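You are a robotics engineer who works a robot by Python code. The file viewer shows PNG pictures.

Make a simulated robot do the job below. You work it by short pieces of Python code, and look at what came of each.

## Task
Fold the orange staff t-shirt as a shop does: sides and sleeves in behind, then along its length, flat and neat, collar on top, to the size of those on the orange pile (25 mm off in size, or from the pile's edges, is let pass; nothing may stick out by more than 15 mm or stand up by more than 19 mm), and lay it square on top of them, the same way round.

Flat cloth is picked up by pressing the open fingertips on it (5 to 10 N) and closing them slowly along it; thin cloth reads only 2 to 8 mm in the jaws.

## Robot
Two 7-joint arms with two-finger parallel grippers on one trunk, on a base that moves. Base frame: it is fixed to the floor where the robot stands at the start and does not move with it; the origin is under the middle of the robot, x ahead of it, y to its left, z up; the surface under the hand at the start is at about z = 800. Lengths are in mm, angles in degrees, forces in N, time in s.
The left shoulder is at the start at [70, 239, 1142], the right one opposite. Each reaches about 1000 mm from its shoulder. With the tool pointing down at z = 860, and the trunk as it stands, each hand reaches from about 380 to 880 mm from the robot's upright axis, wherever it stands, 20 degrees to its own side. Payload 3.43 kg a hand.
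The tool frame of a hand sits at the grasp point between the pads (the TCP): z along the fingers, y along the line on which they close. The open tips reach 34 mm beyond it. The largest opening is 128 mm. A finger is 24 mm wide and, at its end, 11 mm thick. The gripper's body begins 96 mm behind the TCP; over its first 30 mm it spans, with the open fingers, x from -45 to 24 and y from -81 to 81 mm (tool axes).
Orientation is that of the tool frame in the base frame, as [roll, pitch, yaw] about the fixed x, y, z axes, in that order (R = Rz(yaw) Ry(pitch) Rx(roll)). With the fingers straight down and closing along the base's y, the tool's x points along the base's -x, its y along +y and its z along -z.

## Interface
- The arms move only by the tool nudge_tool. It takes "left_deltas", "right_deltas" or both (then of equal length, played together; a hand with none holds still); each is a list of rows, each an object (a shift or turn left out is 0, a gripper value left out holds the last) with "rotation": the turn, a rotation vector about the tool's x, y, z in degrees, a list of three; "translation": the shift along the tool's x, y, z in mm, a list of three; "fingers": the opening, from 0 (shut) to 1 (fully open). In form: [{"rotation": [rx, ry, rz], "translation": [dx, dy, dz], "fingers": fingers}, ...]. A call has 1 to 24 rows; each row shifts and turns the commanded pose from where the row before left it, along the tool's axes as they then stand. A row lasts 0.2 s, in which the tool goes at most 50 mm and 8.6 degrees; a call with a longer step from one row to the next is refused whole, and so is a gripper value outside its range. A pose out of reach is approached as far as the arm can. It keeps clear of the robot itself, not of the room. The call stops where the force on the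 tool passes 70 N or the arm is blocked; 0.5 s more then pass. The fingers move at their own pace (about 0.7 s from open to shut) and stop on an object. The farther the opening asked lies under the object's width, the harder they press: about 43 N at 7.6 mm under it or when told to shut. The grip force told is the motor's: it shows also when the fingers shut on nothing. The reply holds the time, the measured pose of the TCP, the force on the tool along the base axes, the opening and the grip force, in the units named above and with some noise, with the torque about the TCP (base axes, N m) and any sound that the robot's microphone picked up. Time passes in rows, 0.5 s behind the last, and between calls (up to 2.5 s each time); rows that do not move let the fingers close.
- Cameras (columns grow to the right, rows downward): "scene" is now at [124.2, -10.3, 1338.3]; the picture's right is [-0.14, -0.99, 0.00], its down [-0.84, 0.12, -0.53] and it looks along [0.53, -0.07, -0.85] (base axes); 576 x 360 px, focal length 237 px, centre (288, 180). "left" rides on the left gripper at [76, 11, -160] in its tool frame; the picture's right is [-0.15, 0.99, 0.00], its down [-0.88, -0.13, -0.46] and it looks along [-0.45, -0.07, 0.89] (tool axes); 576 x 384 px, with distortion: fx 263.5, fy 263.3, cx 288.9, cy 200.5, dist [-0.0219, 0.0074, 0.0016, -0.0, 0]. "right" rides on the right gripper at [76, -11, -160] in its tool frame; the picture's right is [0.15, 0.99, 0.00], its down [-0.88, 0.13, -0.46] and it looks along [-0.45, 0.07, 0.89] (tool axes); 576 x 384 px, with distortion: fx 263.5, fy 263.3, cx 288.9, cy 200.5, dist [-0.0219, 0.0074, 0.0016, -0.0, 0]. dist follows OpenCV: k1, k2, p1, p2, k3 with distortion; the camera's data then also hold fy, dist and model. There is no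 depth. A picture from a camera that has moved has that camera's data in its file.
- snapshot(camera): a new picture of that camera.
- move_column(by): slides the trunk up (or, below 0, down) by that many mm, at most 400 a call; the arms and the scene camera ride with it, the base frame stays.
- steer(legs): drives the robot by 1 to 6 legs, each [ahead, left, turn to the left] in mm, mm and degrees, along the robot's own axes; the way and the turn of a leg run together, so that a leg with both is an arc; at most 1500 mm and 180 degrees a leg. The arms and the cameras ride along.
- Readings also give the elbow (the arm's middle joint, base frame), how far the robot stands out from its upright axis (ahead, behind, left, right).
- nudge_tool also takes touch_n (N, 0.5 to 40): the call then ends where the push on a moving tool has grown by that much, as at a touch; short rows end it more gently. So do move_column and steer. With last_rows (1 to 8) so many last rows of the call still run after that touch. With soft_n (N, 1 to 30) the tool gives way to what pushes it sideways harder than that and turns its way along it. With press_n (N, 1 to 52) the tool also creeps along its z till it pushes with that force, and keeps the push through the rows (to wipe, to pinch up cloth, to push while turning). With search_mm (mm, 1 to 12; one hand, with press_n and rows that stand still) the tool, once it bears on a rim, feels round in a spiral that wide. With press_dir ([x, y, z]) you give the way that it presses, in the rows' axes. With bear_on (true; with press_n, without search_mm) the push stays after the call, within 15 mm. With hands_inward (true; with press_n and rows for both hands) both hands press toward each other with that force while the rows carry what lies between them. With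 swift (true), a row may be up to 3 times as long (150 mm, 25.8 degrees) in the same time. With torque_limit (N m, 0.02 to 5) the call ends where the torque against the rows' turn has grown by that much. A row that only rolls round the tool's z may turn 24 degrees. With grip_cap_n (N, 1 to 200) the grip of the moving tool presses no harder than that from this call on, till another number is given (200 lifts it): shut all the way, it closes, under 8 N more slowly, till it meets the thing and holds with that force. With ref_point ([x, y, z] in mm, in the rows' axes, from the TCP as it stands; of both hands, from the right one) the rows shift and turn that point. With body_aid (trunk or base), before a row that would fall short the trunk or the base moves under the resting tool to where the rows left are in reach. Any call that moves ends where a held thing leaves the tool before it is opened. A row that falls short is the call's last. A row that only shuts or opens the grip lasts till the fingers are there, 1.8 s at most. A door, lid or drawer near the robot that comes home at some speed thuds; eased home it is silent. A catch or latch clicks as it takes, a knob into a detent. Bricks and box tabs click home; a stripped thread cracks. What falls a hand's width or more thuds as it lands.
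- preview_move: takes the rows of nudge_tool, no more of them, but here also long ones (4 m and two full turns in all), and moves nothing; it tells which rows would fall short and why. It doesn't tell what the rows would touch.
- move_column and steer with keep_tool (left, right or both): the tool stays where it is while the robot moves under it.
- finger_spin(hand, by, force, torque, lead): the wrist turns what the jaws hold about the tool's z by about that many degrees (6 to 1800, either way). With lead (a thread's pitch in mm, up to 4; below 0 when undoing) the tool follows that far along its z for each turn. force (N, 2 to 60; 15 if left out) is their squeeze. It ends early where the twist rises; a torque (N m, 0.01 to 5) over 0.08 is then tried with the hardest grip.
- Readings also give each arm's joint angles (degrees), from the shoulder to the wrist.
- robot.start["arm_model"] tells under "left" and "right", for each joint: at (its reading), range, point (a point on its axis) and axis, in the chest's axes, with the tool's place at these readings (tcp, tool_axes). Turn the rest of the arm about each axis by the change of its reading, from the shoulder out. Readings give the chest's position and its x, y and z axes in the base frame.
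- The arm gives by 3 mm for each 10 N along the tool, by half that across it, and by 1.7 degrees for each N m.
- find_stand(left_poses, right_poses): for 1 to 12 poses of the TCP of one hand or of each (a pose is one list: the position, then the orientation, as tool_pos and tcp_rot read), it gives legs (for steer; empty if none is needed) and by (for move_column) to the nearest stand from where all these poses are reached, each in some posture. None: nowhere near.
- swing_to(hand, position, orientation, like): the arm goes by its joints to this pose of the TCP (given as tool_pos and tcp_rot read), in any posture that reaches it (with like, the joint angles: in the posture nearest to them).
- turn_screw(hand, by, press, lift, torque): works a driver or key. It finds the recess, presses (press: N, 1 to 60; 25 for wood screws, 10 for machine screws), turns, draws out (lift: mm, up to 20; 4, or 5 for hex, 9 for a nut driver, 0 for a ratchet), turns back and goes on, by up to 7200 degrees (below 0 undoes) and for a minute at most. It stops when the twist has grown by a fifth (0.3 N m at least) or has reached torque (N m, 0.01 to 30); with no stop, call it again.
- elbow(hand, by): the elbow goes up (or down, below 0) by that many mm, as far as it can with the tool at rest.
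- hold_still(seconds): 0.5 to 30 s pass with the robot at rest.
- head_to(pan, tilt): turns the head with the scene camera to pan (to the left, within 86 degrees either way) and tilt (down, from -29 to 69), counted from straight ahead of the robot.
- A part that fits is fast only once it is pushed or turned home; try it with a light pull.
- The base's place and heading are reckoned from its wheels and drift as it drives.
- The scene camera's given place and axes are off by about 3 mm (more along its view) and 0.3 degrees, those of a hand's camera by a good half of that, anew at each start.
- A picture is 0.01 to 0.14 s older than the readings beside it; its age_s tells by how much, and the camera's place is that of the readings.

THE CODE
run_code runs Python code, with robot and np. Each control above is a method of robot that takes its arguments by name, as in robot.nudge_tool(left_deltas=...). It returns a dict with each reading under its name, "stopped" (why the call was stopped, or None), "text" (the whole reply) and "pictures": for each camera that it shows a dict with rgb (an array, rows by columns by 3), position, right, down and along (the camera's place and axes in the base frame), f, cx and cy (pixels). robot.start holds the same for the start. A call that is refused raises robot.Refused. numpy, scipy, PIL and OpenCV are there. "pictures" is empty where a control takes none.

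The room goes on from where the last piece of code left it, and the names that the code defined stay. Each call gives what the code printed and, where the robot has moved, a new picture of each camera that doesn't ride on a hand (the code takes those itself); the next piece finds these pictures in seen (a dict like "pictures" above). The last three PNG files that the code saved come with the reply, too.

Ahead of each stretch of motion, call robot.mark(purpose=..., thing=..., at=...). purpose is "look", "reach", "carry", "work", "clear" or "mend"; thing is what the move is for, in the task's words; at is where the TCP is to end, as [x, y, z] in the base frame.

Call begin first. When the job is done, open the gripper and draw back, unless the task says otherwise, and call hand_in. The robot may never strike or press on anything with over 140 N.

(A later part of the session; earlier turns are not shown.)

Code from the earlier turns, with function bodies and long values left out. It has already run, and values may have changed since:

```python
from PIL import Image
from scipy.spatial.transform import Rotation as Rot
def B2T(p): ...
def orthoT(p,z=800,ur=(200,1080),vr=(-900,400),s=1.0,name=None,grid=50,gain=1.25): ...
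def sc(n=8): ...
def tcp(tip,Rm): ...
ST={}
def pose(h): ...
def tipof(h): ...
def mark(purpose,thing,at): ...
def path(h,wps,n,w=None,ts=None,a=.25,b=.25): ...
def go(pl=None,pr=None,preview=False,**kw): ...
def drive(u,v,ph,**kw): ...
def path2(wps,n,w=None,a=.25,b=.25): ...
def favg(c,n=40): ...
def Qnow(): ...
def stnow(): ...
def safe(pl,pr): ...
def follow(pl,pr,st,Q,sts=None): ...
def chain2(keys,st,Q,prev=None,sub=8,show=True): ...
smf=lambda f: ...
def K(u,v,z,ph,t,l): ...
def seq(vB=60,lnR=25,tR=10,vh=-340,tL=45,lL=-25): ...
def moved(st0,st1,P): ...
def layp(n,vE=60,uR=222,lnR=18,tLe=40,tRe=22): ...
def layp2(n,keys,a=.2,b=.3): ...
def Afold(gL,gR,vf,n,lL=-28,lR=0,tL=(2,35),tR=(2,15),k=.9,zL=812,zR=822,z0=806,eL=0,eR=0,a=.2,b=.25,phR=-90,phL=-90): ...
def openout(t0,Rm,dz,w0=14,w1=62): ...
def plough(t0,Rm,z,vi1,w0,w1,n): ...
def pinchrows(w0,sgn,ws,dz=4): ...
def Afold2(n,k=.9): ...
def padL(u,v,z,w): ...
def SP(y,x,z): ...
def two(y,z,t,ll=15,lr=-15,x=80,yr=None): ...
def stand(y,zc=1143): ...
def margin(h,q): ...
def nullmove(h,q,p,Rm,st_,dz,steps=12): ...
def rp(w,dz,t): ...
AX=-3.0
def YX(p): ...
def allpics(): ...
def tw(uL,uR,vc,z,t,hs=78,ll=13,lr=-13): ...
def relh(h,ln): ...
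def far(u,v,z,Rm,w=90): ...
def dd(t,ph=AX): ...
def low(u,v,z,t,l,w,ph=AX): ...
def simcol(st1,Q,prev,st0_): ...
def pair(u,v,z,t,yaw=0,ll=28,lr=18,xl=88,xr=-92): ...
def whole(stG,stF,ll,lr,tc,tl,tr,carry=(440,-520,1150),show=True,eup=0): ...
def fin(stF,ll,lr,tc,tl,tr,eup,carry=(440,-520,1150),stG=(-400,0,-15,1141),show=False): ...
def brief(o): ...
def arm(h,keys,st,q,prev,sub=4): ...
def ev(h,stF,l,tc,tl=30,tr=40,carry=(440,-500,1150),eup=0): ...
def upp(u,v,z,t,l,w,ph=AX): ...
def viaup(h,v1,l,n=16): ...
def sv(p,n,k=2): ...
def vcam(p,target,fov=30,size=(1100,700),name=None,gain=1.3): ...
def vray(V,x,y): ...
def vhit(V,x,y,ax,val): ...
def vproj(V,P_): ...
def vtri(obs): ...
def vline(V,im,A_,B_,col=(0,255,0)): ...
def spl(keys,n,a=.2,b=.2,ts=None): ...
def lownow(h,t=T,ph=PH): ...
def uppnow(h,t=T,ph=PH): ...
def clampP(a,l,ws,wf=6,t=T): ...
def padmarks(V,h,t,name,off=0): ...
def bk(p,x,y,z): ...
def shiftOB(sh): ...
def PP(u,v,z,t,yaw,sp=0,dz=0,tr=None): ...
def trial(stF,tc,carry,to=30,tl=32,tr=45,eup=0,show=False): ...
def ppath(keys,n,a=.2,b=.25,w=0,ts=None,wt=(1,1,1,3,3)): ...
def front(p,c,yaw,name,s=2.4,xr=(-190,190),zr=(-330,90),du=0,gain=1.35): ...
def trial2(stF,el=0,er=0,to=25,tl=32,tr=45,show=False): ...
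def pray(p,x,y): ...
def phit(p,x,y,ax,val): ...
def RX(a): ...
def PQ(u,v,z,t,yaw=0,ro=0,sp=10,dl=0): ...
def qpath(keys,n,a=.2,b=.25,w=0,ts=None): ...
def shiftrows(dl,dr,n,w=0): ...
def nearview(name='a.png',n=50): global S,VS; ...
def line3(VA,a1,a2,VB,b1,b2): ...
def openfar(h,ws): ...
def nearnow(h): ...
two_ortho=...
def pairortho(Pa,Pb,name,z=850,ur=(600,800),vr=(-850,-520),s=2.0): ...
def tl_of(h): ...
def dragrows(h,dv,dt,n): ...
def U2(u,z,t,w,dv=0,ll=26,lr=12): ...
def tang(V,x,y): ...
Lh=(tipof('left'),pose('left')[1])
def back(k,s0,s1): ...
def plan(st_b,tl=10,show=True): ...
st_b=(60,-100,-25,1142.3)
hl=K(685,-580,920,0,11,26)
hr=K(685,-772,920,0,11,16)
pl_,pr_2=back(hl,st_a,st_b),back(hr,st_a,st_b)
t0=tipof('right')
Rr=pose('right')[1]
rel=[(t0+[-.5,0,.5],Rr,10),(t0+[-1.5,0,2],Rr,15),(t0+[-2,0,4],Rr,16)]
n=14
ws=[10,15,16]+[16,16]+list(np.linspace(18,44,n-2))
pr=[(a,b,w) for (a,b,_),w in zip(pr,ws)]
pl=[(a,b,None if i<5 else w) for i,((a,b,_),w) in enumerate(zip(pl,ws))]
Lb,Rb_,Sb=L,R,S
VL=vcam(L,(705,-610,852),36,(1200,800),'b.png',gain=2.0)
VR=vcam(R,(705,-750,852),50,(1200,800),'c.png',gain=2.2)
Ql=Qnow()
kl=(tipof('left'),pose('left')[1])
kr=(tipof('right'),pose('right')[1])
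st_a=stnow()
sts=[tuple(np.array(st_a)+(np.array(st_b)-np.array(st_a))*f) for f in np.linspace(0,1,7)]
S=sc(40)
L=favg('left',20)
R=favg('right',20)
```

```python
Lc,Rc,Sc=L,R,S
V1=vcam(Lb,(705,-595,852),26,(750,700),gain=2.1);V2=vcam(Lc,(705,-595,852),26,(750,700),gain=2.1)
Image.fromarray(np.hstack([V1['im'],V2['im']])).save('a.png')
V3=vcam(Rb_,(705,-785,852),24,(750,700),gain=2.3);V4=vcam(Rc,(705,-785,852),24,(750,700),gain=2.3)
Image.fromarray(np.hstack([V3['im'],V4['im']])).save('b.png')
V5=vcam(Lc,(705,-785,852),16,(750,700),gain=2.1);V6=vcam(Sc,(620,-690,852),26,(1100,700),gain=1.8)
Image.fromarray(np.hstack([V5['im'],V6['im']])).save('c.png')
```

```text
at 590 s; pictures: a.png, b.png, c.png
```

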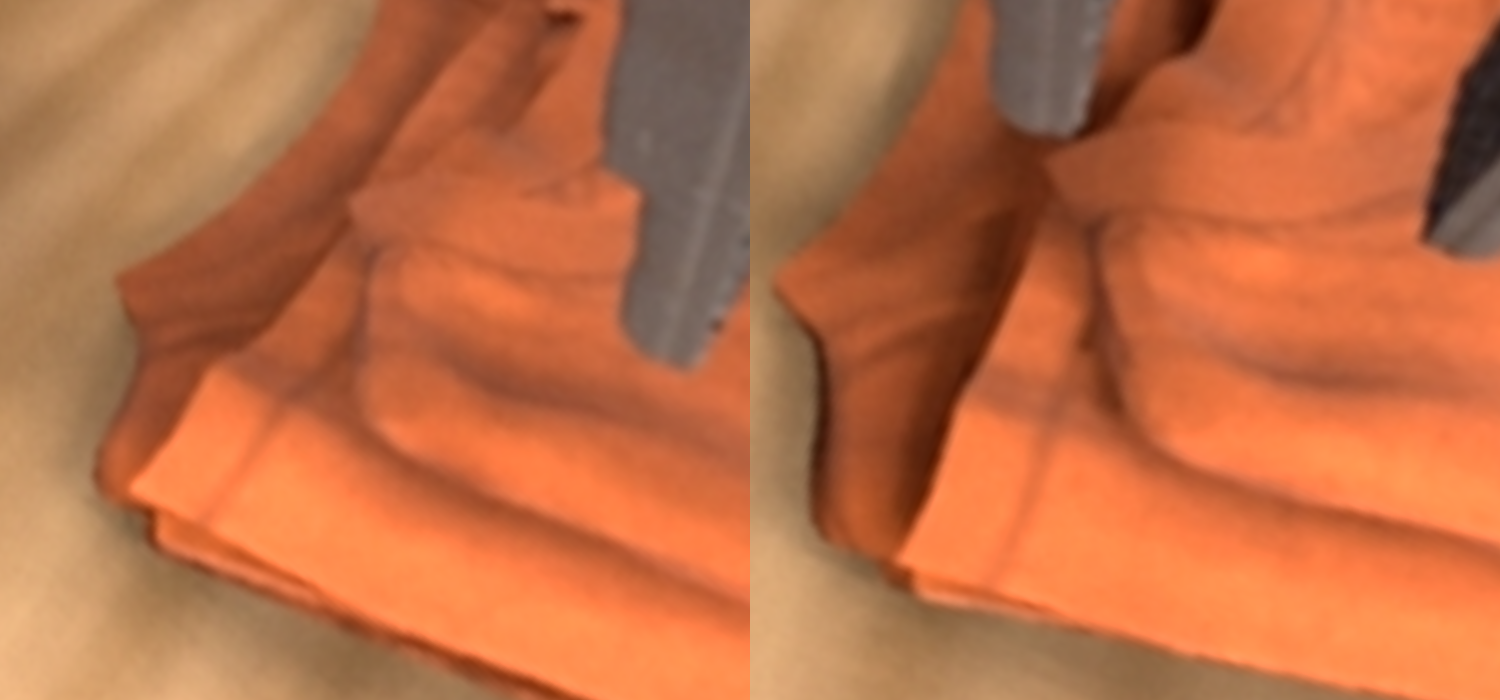

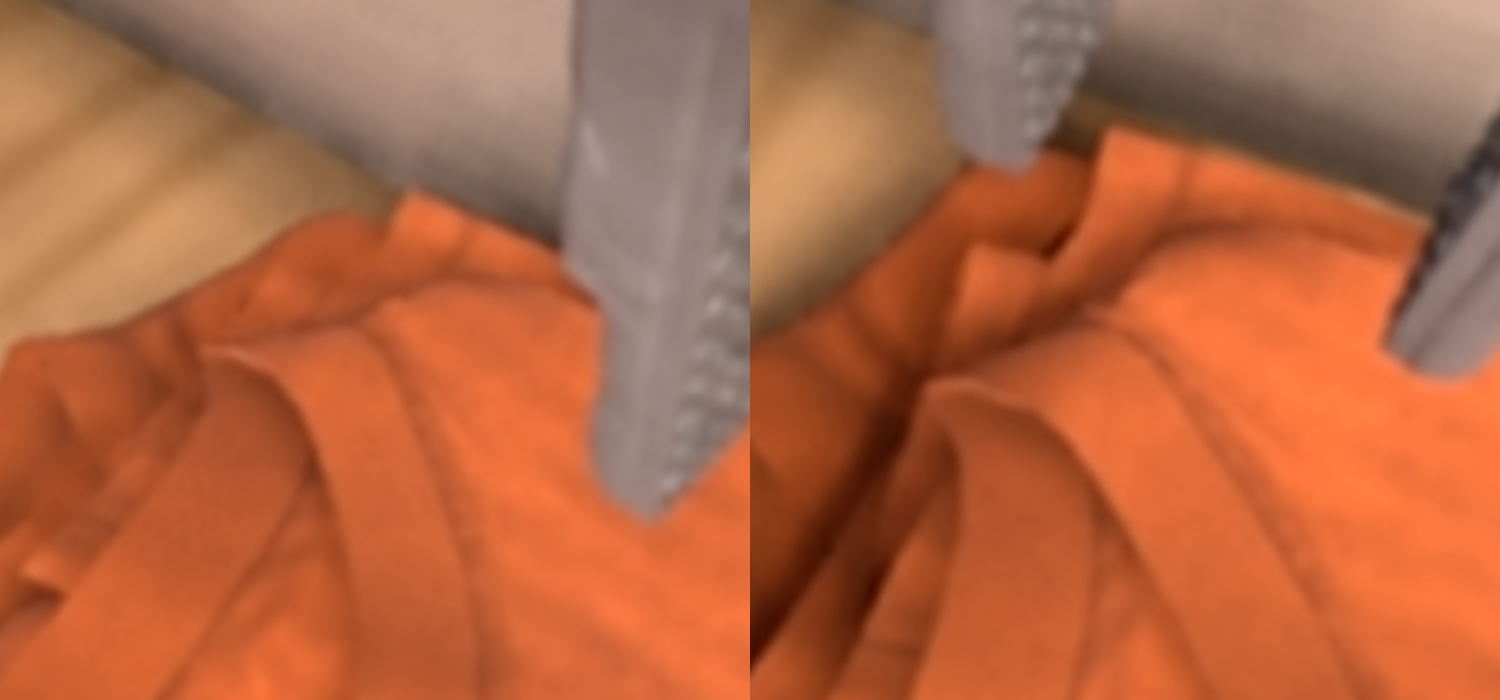

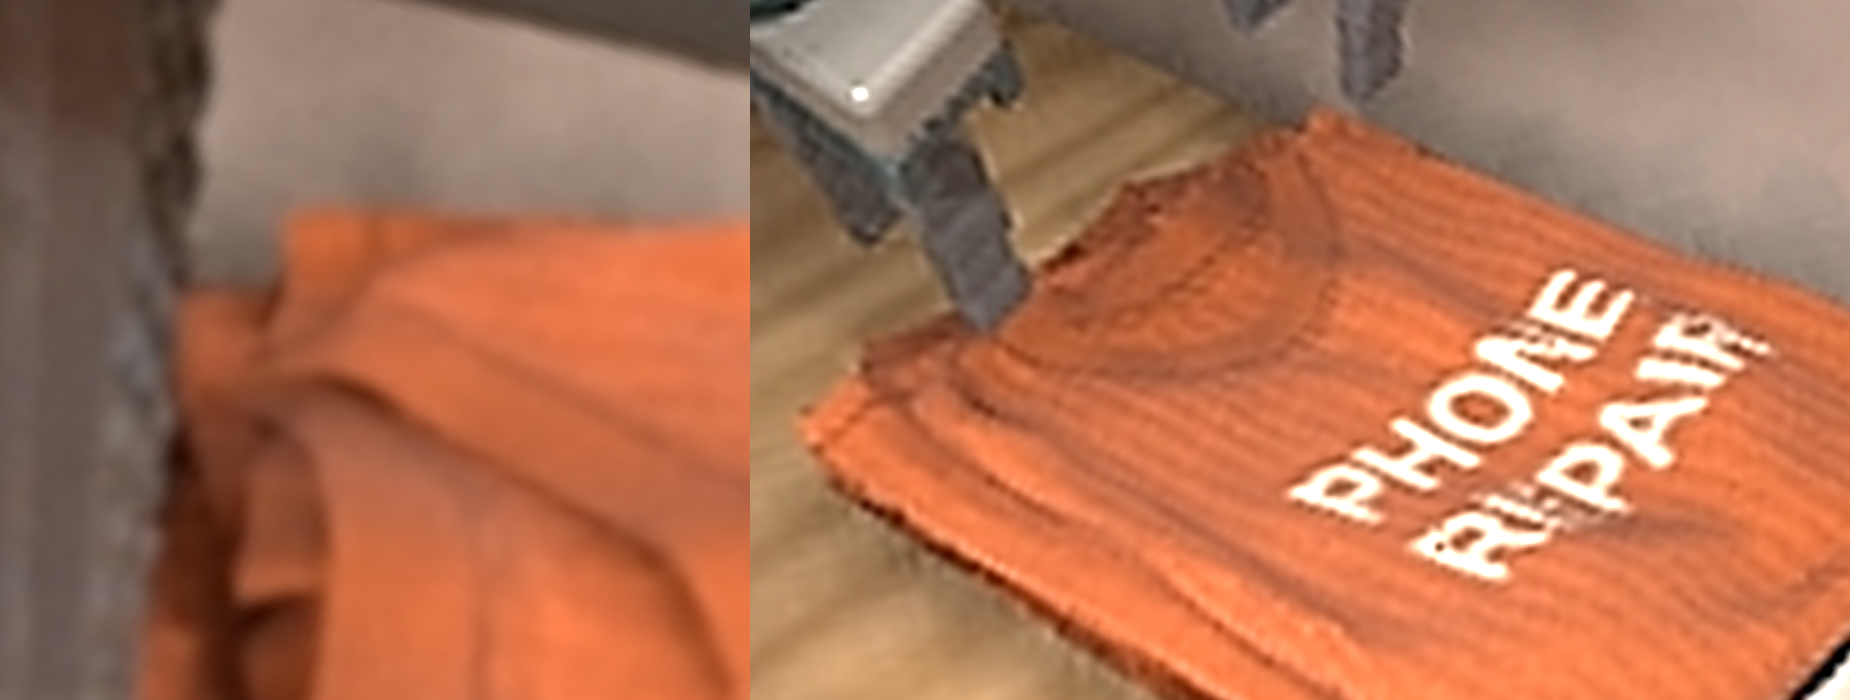

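```python
def t(n,*o): print(n,*vtri(list(o)))
t('pile L tip',(V1,117,278),(V2,24,280))
t('hem corner L',(V1,130,487),(V2,148,560))
t('hem crest L',(V1,215,365),(V2,208,402))
t('hem seam crest L',(V1,285,398),(V2,300,422))
t('collar tip L',(V1,350,200),(V2,295,162))
t('collar base L',(V1,375,255),(V2,345,230))
t('sh corner L',(V1,385,440),(V2,410,450))
t('hem corner R',(V3,410,190),(V4,362,128),(V5,288,212))
t('hem corner R lower',(V3,268,268),(V4,220,248),(V5,190,295))
t('collar tip R',(V3,207,349),(V4,178,382),(V5,240,385))
t('collar base R',(V3,365,320),(V4,345,313),(V5,365,295))
t('flap corner',(V3,25,572),(V5,243,603))
t('hem corner R S',(V4,362,128),(V6,570,112))
```

```text
pile L tip [ 782.8 -624.5  817.7] [0.1, 0.1]
hem corner L [ 730.9 -550.3  848. ] [0.5, 0.5]
hem crest L [ 727.9 -576.   855.8] [0.2, 0.2]
hem seam crest L [ 713.3 -575.9  854.1] [0.7, 0.7]
collar tip L [ 729.1 -635.7  850.4] [0.5, 0.5]
collar base L [ 715.7 -618.7  853.2] [0.3, 0.3]
sh corner L [ 696.2 -580.6  845.7] [0.2, 0.2]
hem corner R [ 723.3 -820.3  857. ] [0.7, 0.8, 0.3]
hem corner R lower [ 733.5 -789.   856.3] [2.5, 0.9, 1.7]
collar tip R [ 724.7 -762.6  858.8] [0.7, 2.6, 2.2]
collar base R [ 706.9 -783.   862. ] [1.8, 2.1, 0.9]
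flap corner [ 714.4 -708.5  858.2] [0.0, 0.0]
hem corner R S [ 727.  -830.   846.7] [0.7, 0.7]
at 590 s; pictures: none, as the robot has not moved
```

```python
print(AX)
w0=36
gl=low(681,-606,853,7,25,w0,0);gr=low(681,-793,853,7,17,w0,0)
Q,prev,out=chain2([('pin',gl[:2],gr[:2]),('closed',K(684,-606,852,0,7,25),K(684,-793,852,0,7,17)),('pull',K(738,-596,862,0,16,25),K(738,-790,862,0,16,17))],stnow(),Qnow())
n=9
pl=path('left',[(gl[0]+[0,2,22],gl[1]),gl[:2]],n,w=w0,a=.25,b=.5);pr=path('right',[(gr[0]+[0,1,22],gr[1]),gr[:2]],n,w=w0,a=.25,b=.5)
print(follow(pl,pr,stnow(),Qnow())[1]);print(safe(pl,pr))
```

```text
-3.0
pin err=0 L=[84, -7, -87, 47, 82, -63, -13] eL=[571, -168, 1106] cL={} R=[90, 22, -98, 40, -100, 76, -93] eR=[338, -641, 1139] cR={'wrist-shelf': 42, 'fore-shelf': 41, 'grip-red': 44, 'wrist-red': 24, 'fore-red': 26, 'elbow-yellow': 33, 'upper-yellow': 36} gg=52 ad=218
closed err=0 L=[84, -6, -88, 51, 81, -63, -9] eL=[574, -163, 1105] cL={} R=[90, 25, -98, 47, -101, 76, -90] eR=[320, -660, 1140] cR={'wrist-red': 31, 'fore-red': 30} gg=52 ad=218
pull err=0 L=[86, -5, -90, 50, 75, -60, -10] eL=[580, -156, 1114] cL={} R=[89, 22, -96, 41, -102, 68, -90] eR=[337, -643, 1135] cR={'wrist-red': 32, 'fore-red': 30} gg=53 ad=221
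{'err': 0, 'L': [84, -7, -87, 47, 82, -63, -13], 'eL': [571, -168, 1106], 'cL': {}, 'R': [90, 22, -98, 40, -100, 76, -93], 'eR': [338, -641, 1139], 'cR': {'wrist-shelf': 38, 'fore-shelf': 37, 'grip-red': 39, 'wrist-red': 22, 'fore-red': 22, 'elbow-yellow': 33, 'upper-yellow': 36}, 'gg': 52, 'ad': 218}
max step {'left_deltas': (np.float64(11.4), np.float64(0.9)), 'right_deltas': (np.float64(11.2), np.float64(0.8))}
every row is in reach
True
at 590 s; pictures: scene
```

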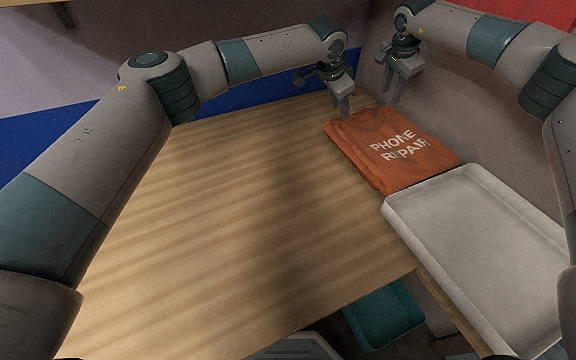

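```python
F0={h:B2T(ST[h+'_contact_force']) for h in('left','right')}
pl+= [pl[-1]]*2;pr+=[pr[-1]]*2
mark('reach','orange staff t-shirt',tcp(*gr[:2]))
go(pl,pr)
def dF():
    return {h:(B2T(ST.get(h+'_mean force',ST[h+'_contact_force']))-F0[h]).round(1).tolist() for h in('left','right')}
print(dF(),nearnow('left').round(1),nearnow('right').round(1))
def hands(name='a.png',n=12,fov=34):
    global L,R,VL,VR
    L=favg('left',n);R=favg('right',n)
    VL=vcam(L,tipof('left')+[0,0,5],fov,(800,700),gain=2.1);VR=vcam(R,tipof('right')+[0,0,5],fov,(800,700),gain=2.3)
    Image.fromarray(np.hstack([VL['im'],VR['im']])).save(name)
hands()
```

```text
max step {'left_deltas': (np.float64(11.4), np.float64(0.9)), 'right_deltas': (np.float64(11.2), np.float64(0.8))}
t 591.8 stopped None
left tip [ 698.7 -605.8  856.2] z [ 0.1 -0.4 -0.9] y [1.  0.  0.1] F [-0.2 -1.5 -0.2] w 35.5 g 0.3 q [ 85  -6 -86  49  80 -64 -11] elb [ 573. -161. 1106.]
right tip [ 698.7 -792.6  856.3] z [ 0.1 -0.3 -0.9] y [ 1.  -0.   0.1] F [0.3 1.6 3.3] w 36.3 g 0.0 q [  91   24  -98   44 -101   77  -91] elb [ 331. -647. 1143.]
base [71.5, -96.4, -18.5] chest [76.2, -97.0, 1142.7]
  > left joints allow a turn about the tool's z of: [160.0, -190.0]
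  > right joints allow a turn about the tool's z of: [270.0, -80.0]
  > stops so far: 1
{'left': [-0.7, 0.3, 0.4], 'right': [0.0, 0.1, 0.7]} [ 681.  -605.9  854. ] [ 680.7 -792.6  854.1]
at 592 s; pictures: scene, a.png
```

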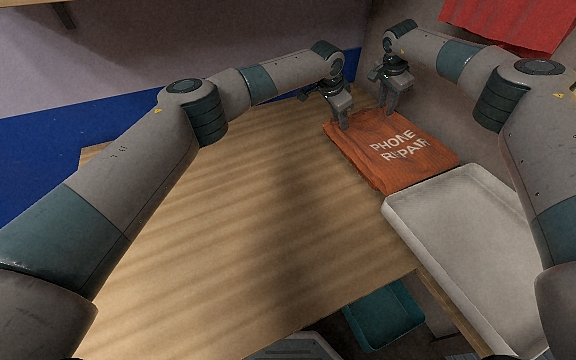

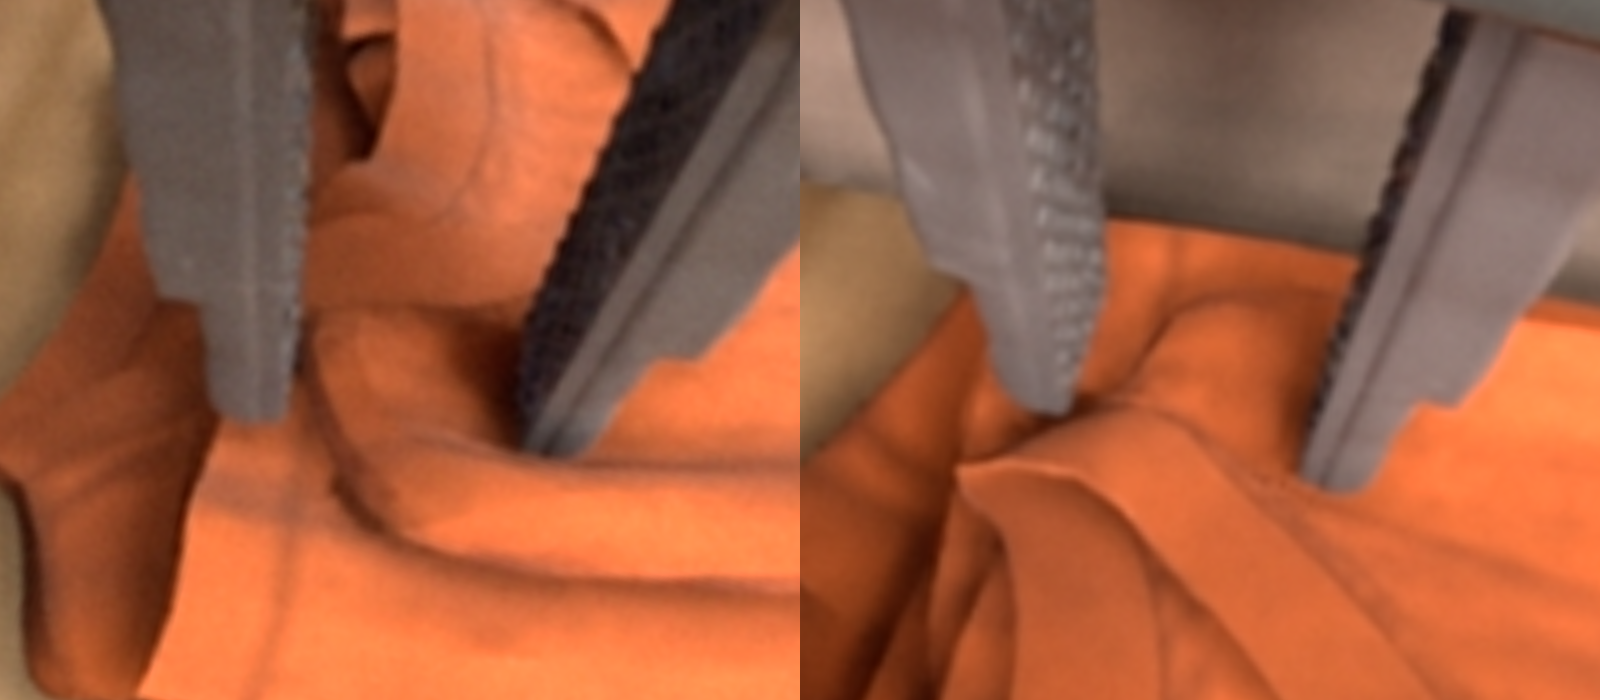

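```python
pl,pr=shiftrows([0,0,-5],[0,0,-5],3,w=None);pl+=[pl[-1]]*2;pr+=[pr[-1]]*2
mark('reach','orange staff t-shirt',tcp(*pr[-1][:2]))
go(pl,pr)
print(dF(),nearnow('left').round(1),nearnow('right').round(1))
hands()
```

```text
max step {'left_deltas': (np.float64(2.1), np.float64(0.0)), 'right_deltas': (np.float64(2.1), np.float64(0.0))}
t 593.0 stopped None
left tip [ 698.3 -605.3  853.6] z [ 0.1 -0.4 -0.9] y [1.  0.  0.1] F [ 0.2 -2.4  6. ] w 35.5 g 0.0 q [ 84  -6 -86  49  80 -64 -11] elb [ 573. -161. 1104.]
right tip [ 698.9 -792.4  853. ] z [ 0.1 -0.3 -0.9] y [ 1.  -0.   0.1] F [0.1 1.6 6.5] w 36.3 g 0.1 q [  90   23  -98   43 -101   76  -92] elb [ 332. -645. 1140.]
base [71.5, -96.4, -18.5] chest [75.3, -96.3, 1142.8]
  > left joints allow a turn about the tool's z of: [160.0, -190.0]
  > right joints allow a turn about the tool's z of: [270.0, -80.0]
  > stops so far: 1
{'left': [-0.6, -0.0, 6.3], 'right': [0.4, -0.3, 3.2]} [ 680.6 -605.4  851.4] [ 680.9 -792.4  850.7]
at 593 s; pictures: scene, a.png
```

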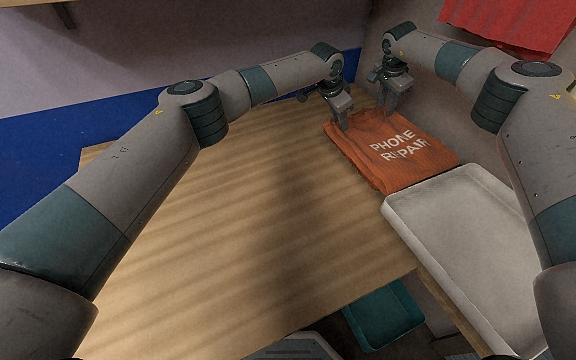

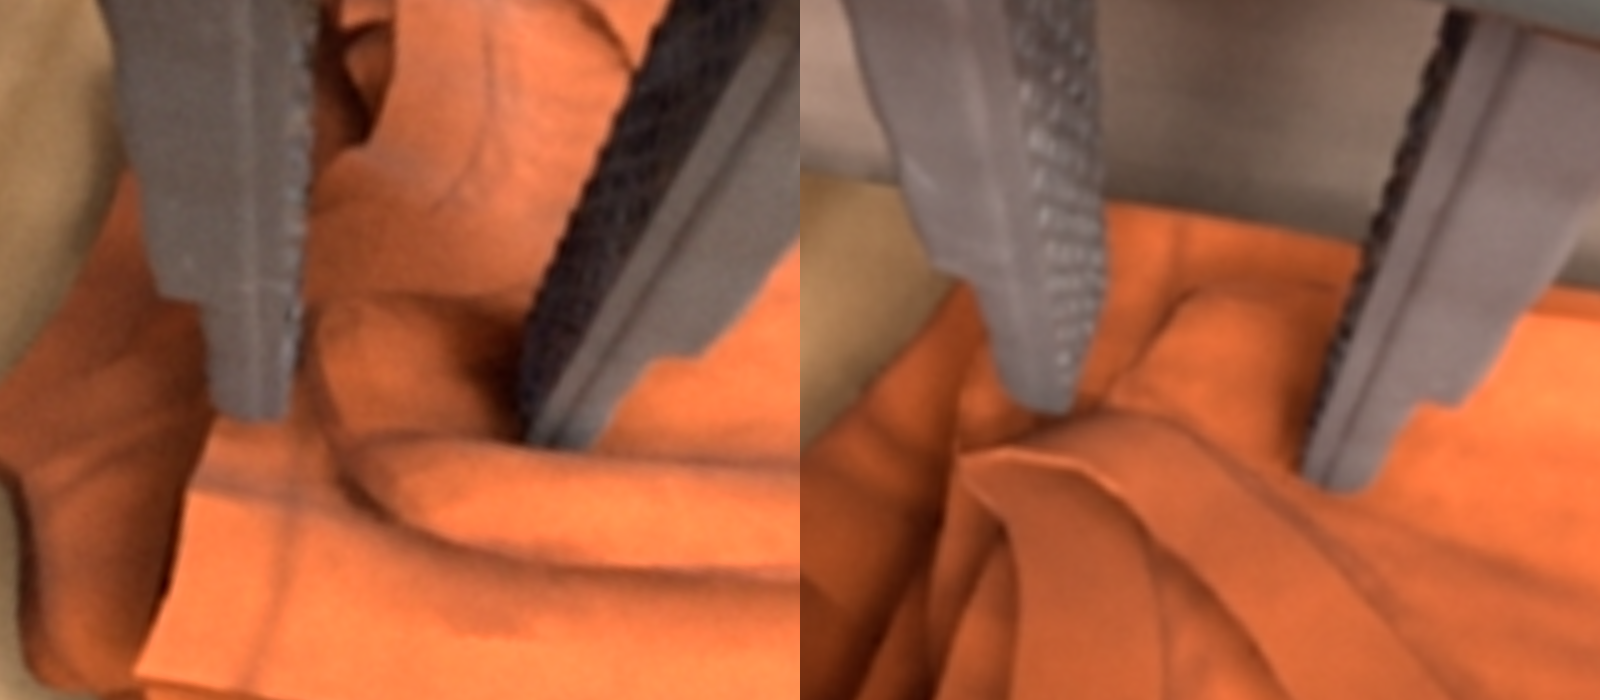

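```python
def closerows(h,ws,ts,l,dz=0):
    A=nearnow(h);Rm=pose(h)[1];d=Rm[:,1]*np.sign(Rm[0,1]);ax_=np.cross(d,[0,0,1.]);ax_/=np.linalg.norm(ax_);out=[];n=len(ws)
    for i,(w,t) in enumerate(zip(ws,ts)):
        Rr_=Rot.from_rotvec(ax_*np.radians(t)).as_matrix();out.append((A+[0,0,dz*(i+1)/n]+w/2*(Rr_@d),Rr_@Rm,w))
    return out
ws=[36,36,32,28,24,20,20];ts=[-1.5,-3.5,-4,-4,-4,-4,-4]
pl=closerows('left',ws,ts,25);pr=closerows('right',ws,ts,17,-.6)
print([np.round(x[1][:,2],2) for x in(pl[-1],pr[-1])])
res=follow(pl,pr,stnow(),Qnow())[1];print(res)
if min(res['cR'].values())>8 and safe(pl,pr):
    mark('reach','orange staff t-shirt',tcp(*pr[-1][:2]))
    go(pl,pr);print(dF(),nearnow('left').round(1),nearnow('right').round(1));hands()
```

```text
[array([ 0.1, -0.4, -0.9]), array([ 0.1, -0.3, -0.9])]
{'err': 0, 'L': [83, -7, -84, 45, 84, -65, -14], 'eL': [569, -170, 1099], 'cL': {}, 'R': [89, 19, -98, 36, -100, 79, -96], 'eR': [351, -627, 1136], 'cR': {'wrist-red': 40, 'fore-red': 34}, 'gg': 52, 'ad': 215}
max step {'left_deltas': (np.float64(2.0), np.float64(2.0)), 'right_deltas': (np.float64(2.0), np.float64(2.0))}
every row is in reach
max step {'left_deltas': (np.float64(2.0), np.float64(2.0)), 'right_deltas': (np.float64(2.0), np.float64(2.0))}
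t 594.8 stopped None
left tip [ 692.7 -605.1  851.3] z [ 0.1 -0.4 -0.9] y [1.  0.  0.1] F [ 2.7 -2.9  3.5] w 18.5 g 0.1 q [ 84  -7 -84  46  83 -65 -14] elb [ 570. -166. 1100.]
right tip [ 692.9 -791.6  850.4] z [ 0.1 -0.3 -0.9] y [1.  0.  0.1] F [3.  1.1 6.7] w 19.2 g 0.0 q [  90   20  -98   38 -100   80  -96] elb [ 347. -629. 1139.]
base [71.6, -96.4, -18.5] chest [76.2, -96.5, 1142.7]
  > left joints allow a turn about the tool's z of: [150.0, -190.0]
  > right joints allow a turn about the tool's z of: [270.0, -70.0]
  > stops so far: 1
{'left': [-0.6, -0.0, 6.3], 'right': [0.4, -0.3, 3.2]} [ 683.4 -605.1  850.9] [ 683.3 -791.7  849.9]
at 595 s; pictures: scene, a.png
```

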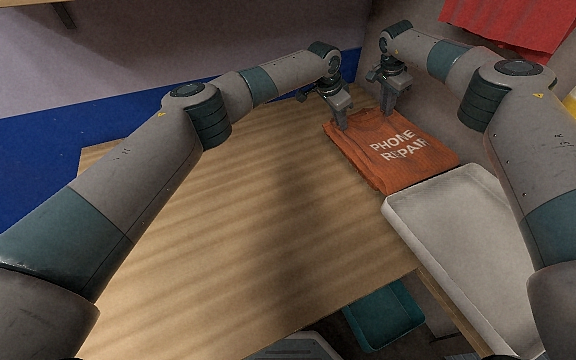

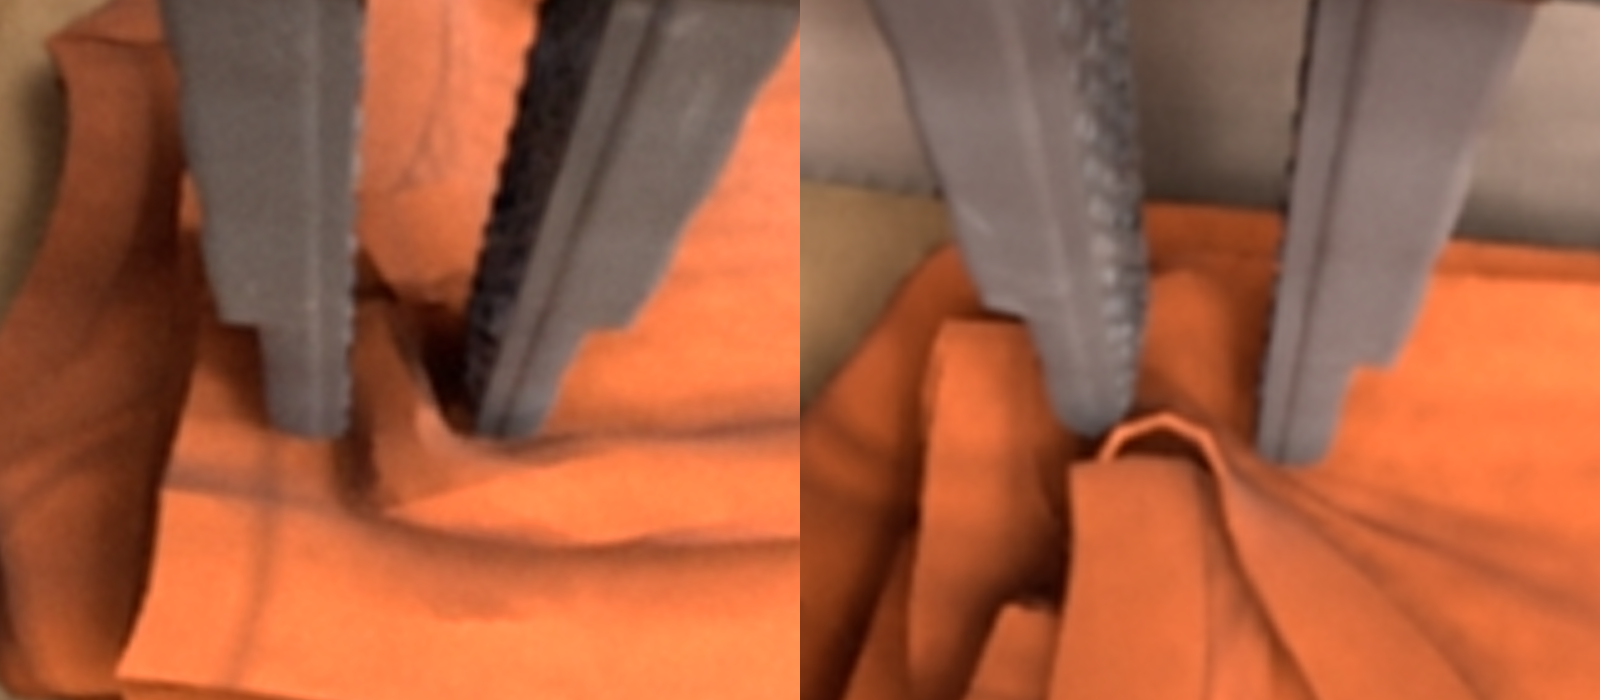

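```python
ST.pop('left_mean force',None);ST.pop('right_mean force',None)
ws=[15,12,9,7,7];ts=[0]*5
pl=closerows('left',ws,ts,25);pr=closerows('right',ws,ts,17)
pl+=[(pl[-1][0],pl[-1][1],0)]*2;pr+=[(pr[-1][0],pr[-1][1],0)]*2
mark('reach','orange staff t-shirt',tcp(*pr[-1][:2]))
go(pl,pr);print(dF(),nearnow('left').round(1),nearnow('right').round(1));hands()
```

```text
max step {'left_deltas': (np.float64(1.8), np.float64(0.0)), 'right_deltas': (np.float64(2.1), np.float64(0.0))}
t 596.8 stopped None
left tip [ 685.5 -605.7  851. ] z [ 0.1 -0.4 -0.9] y [ 1.  -0.   0.1] F [ 0.8 -1.   2.8] w 2.2 g 32.7 q [ 84  -6 -84  48  83 -65 -13] elb [ 571. -163. 1099.]
right tip [ 685.8 -792.4  850.3] z [ 0.1 -0.3 -0.9] y [1.  0.  0.1] F [2.3 0.5 6.2] w 2.2 g 40.9 q [  90   22  -99   41 -100   80  -94] elb [ 338. -639. 1140.]
base [71.5, -96.4, -18.5] chest [75.5, -96.4, 1142.7]
  > left joints allow a turn about the tool's z of: [150.0, -190.0]
  > right joints allow a turn about the tool's z of: [270.0, -70.0]
  > stops so far: 1
{'left': [1.1, -0.3, 3.7], 'right': [2.1, -0.4, 4.4]} [ 684.4 -605.7  851. ] [ 684.7 -792.4  850.3]
at 597 s; pictures: scene, a.png
```

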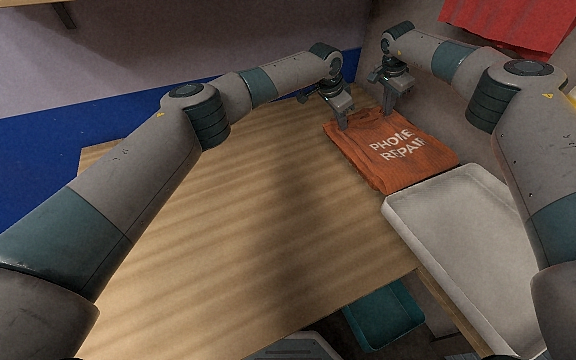

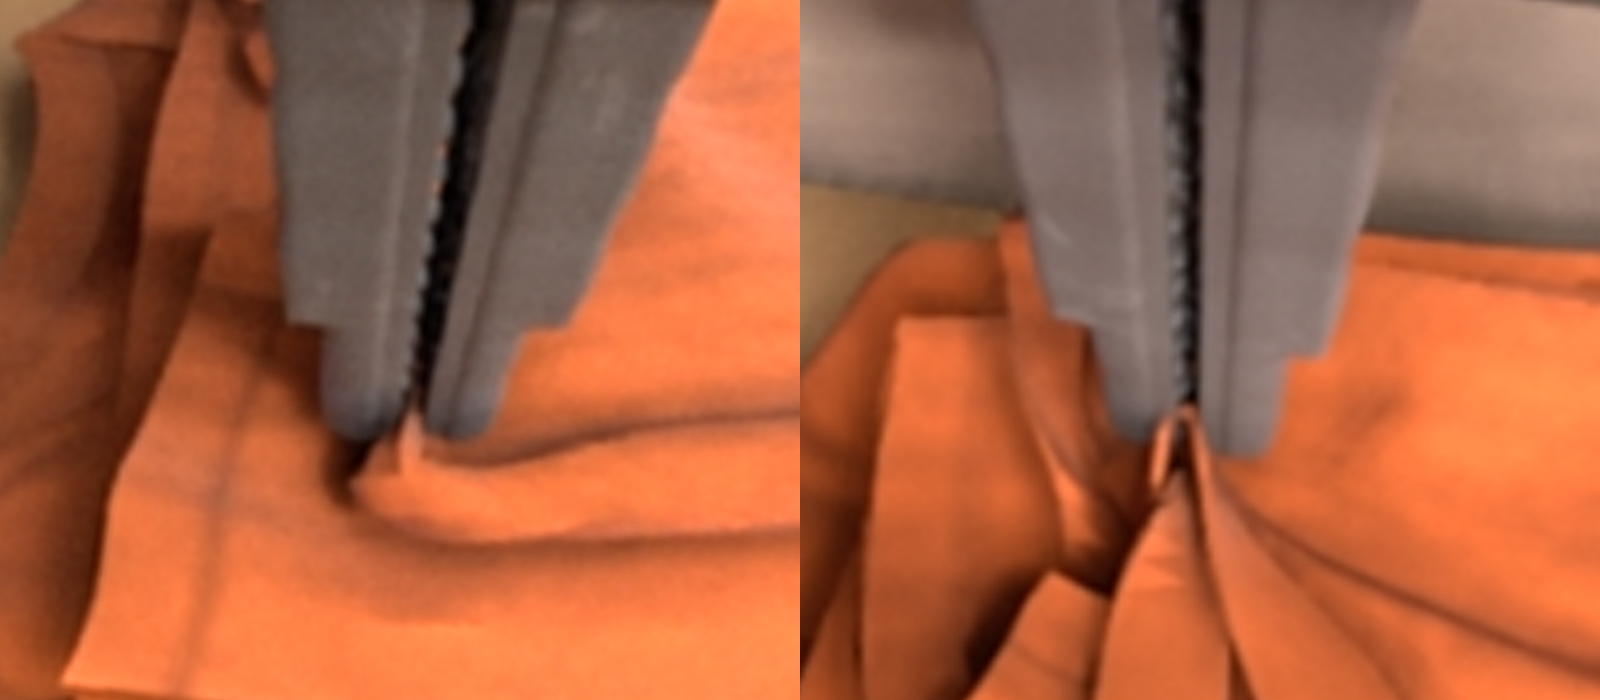

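```python
kl=K(697,-602,868,0,7,25);kr=K(697,-792,868,0,7,17)
n=6
pl=path('left',[K(687,-605,860,0,4,25),kl],n,w=None);pr=path('right',[K(687,-792,860,0,4,17),kr],n,w=None)
res=follow(pl,pr,stnow(),Qnow())[1];print(res)
if min(res['cR'].values())>8 and safe(pl,pr):
    mark('work','orange staff t-shirt',tcp(*kr))
    go(pl,pr);hands(fov=50);S=sc(30);two_ortho(Sc,S,'b.png');sv(L,'c.png')
```

```text
{'err': 0, 'L': [85, -6, -85, 49, 81, -65, -11], 'eL': [575, -162, 1110], 'cL': {}, 'R': [91, 23, -98, 42, -100, 77, -93], 'eR': [335, -645, 1146], 'cR': {'wrist-red': 30, 'fore-red': 26}, 'gg': 52, 'ad': 218}
max step {'left_deltas': (np.float64(4.9), np.float64(1.0)), 'right_deltas': (np.float64(5.0), np.float64(1.0))}
every row is in reach
max step {'left_deltas': (np.float64(4.9), np.float64(1.0)), 'right_deltas': (np.float64(5.0), np.float64(1.0))}
t 598.5 stopped None
left tip [ 696.1 -602.3  865.7] z [ 0.1 -0.4 -0.9] y [1.  0.  0.1] F [-0.3 -3.1 -1.5] w 2.2 g 33.1 q [ 86  -5 -87  51  82 -64 -10] elb [ 577. -157. 1115.]
right tip [ 695.9 -792.3  865.6] z [ 0.1 -0.3 -0.9] y [1.  0.  0.1] F [0.1 1.5 1.7] w 1.9 g 40.5 q [  91   24  -98   44 -101   78  -92] elb [ 329. -648. 1148.]
base [71.5, -96.4, -18.5] chest [76.2, -97.1, 1142.6]
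  > left joints allow a turn about the tool's z of: [160.0, -180.0]
  > right joints allow a turn about the tool's z of: [270.0, -80.0]
  > stops so far: 1
at 599 s; pictures: scene, a.png, b.png, c.png
```

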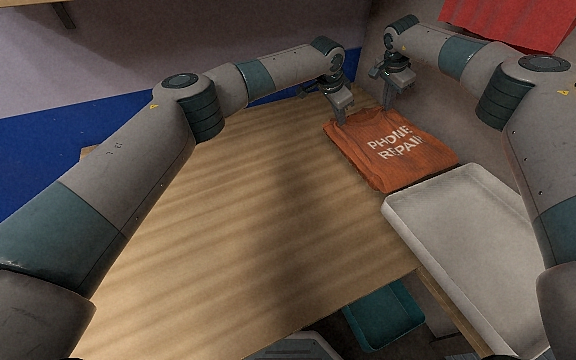

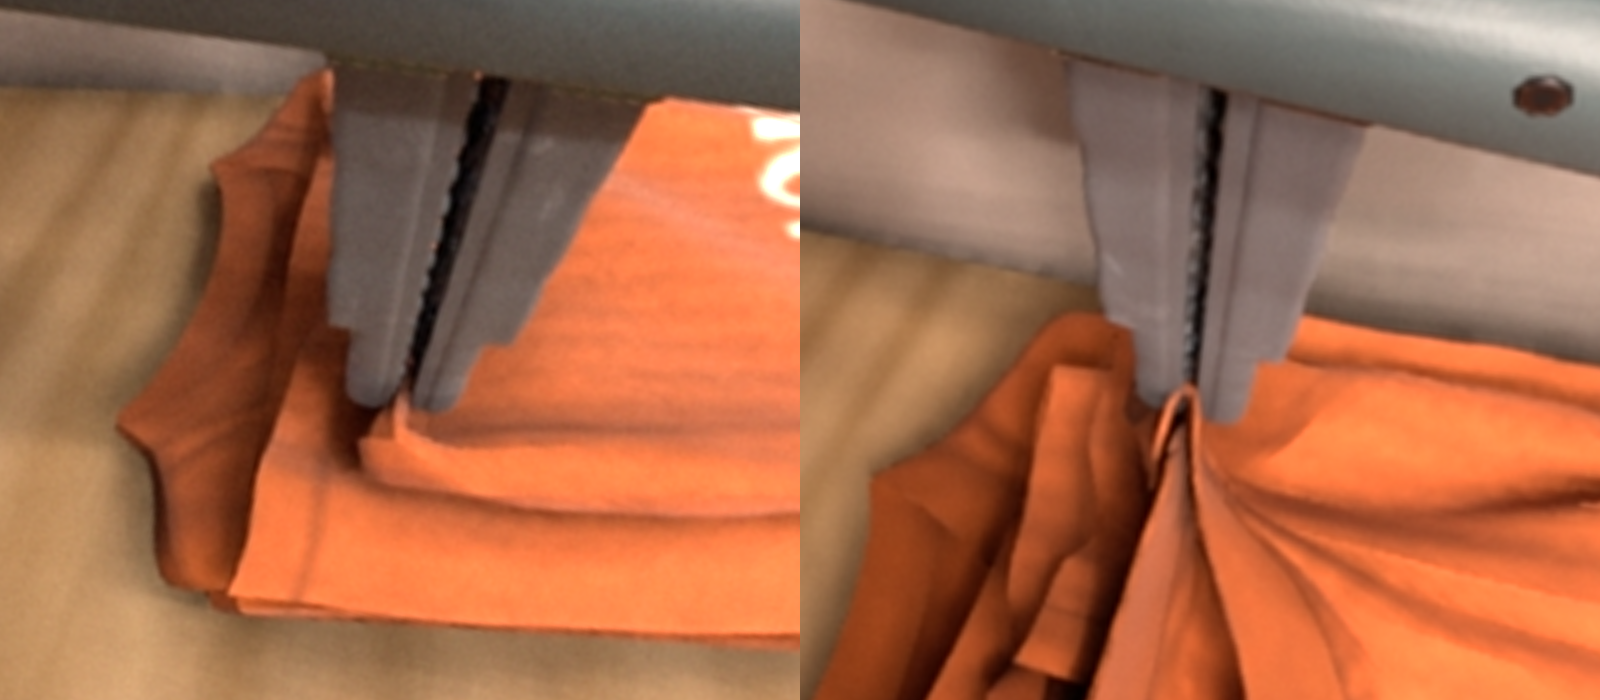

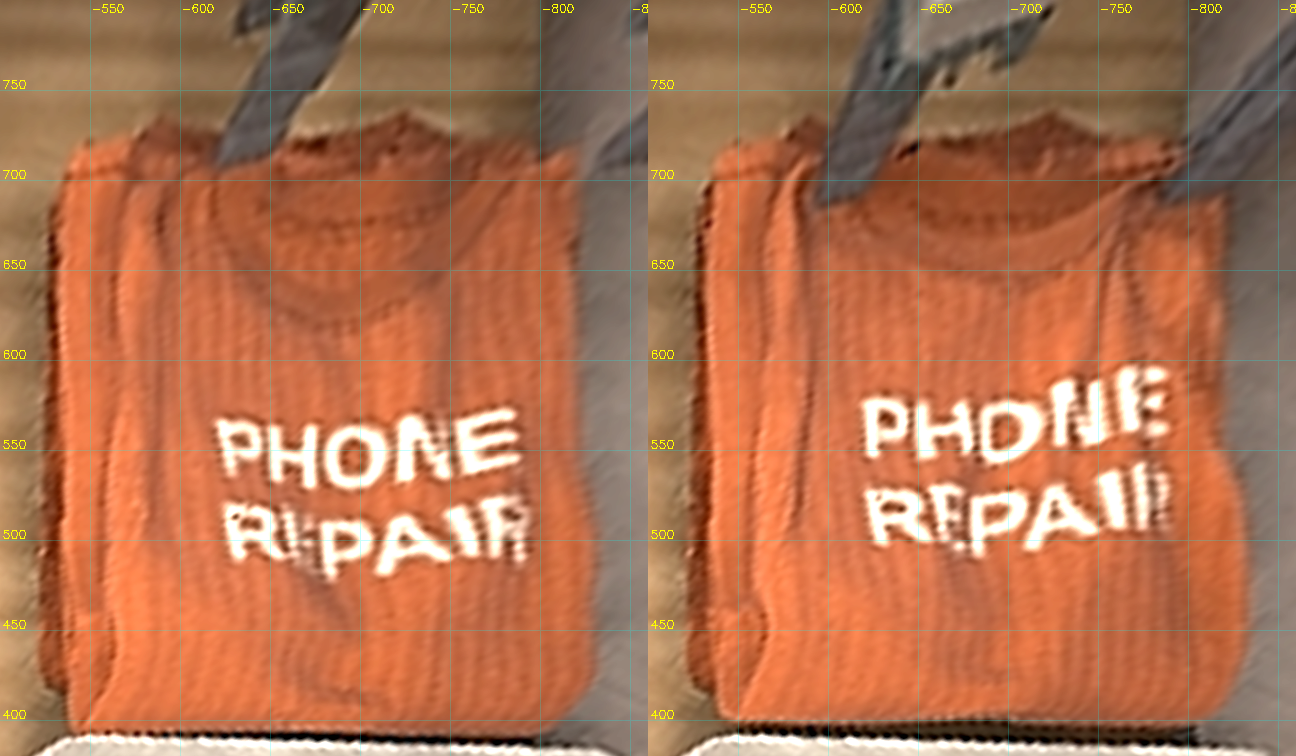

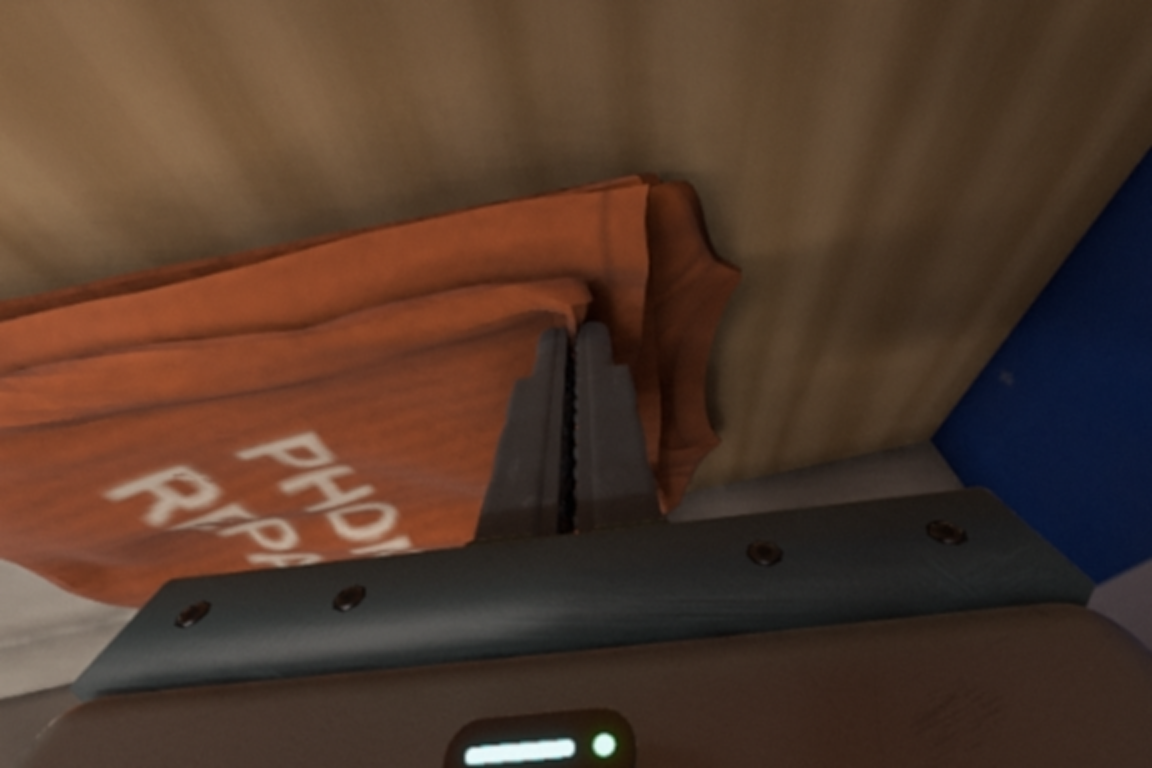

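```python
kl=K(730,-591,870,0,9,25);kr=K(728,-790,870,0,9,17)
n=8
pl=path('left',[K(712,-597,873,0,8,25),kl],n,w=None);pr=path('right',[K(711,-791,873,0,8,17),kr],n,w=None)
res=follow(pl,pr,stnow(),Qnow())[1];print(res)
Sd=S
if min(res['cR'].values())>8 and res['err']<2 and safe(pl,pr):
    mark('work','orange staff t-shirt',tcp(*kr))
    go(pl,pr);hands(fov=50);S=sc(30);two_ortho(Sd,S,'b.png');sv(L,'c.png')
```

```text
{'err': 0, 'L': [86, -5, -86, 46, 82, -64, -15], 'eL': [579, -158, 1115], 'cL': {}, 'R': [90, 16, -97, 29, -100, 75, -98], 'eR': [366, -609, 1140], 'cR': {'wrist-red': 31, 'fore-red': 27}, 'gg': 55, 'ad': 221}
max step {'left_deltas': (np.float64(5.5), np.float64(0.4)), 'right_deltas': (np.float64(5.0), np.float64(0.4))}
every row is in reach
max step {'left_deltas': (np.float64(5.5), np.float64(0.4)), 'right_deltas': (np.float64(5.0), np.float64(0.4))}
t 601.5 stopped None
left tip [ 730.1 -590.9  870.2] z [ 0.1 -0.4 -0.9] y [1.  0.  0.2] F [-0.2 -2.3 -1.5] w 2.2 g 32.6 q [ 86  -5 -86  48  81 -64 -14] elb [ 580. -154. 1117.]
right tip [ 727.6 -790.   870.4] z [ 0.2 -0.3 -0.9] y [ 1.  -0.   0.2] F [0.  2.  1.6] w 1.9 g 40.5 q [  91   19  -97   34 -100   75  -95] elb [ 354. -620. 1145.]
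base [71.5, -96.4, -18.5] chest [76.4, -97.1, 1142.6]
  > left joints allow a turn about the tool's z of: [150.0, -190.0]
  > right joints allow a turn about the tool's z of: [270.0, -70.0]
  > stops so far: 1
at 602 s; pictures: scene, a.png, b.png, c.png
```

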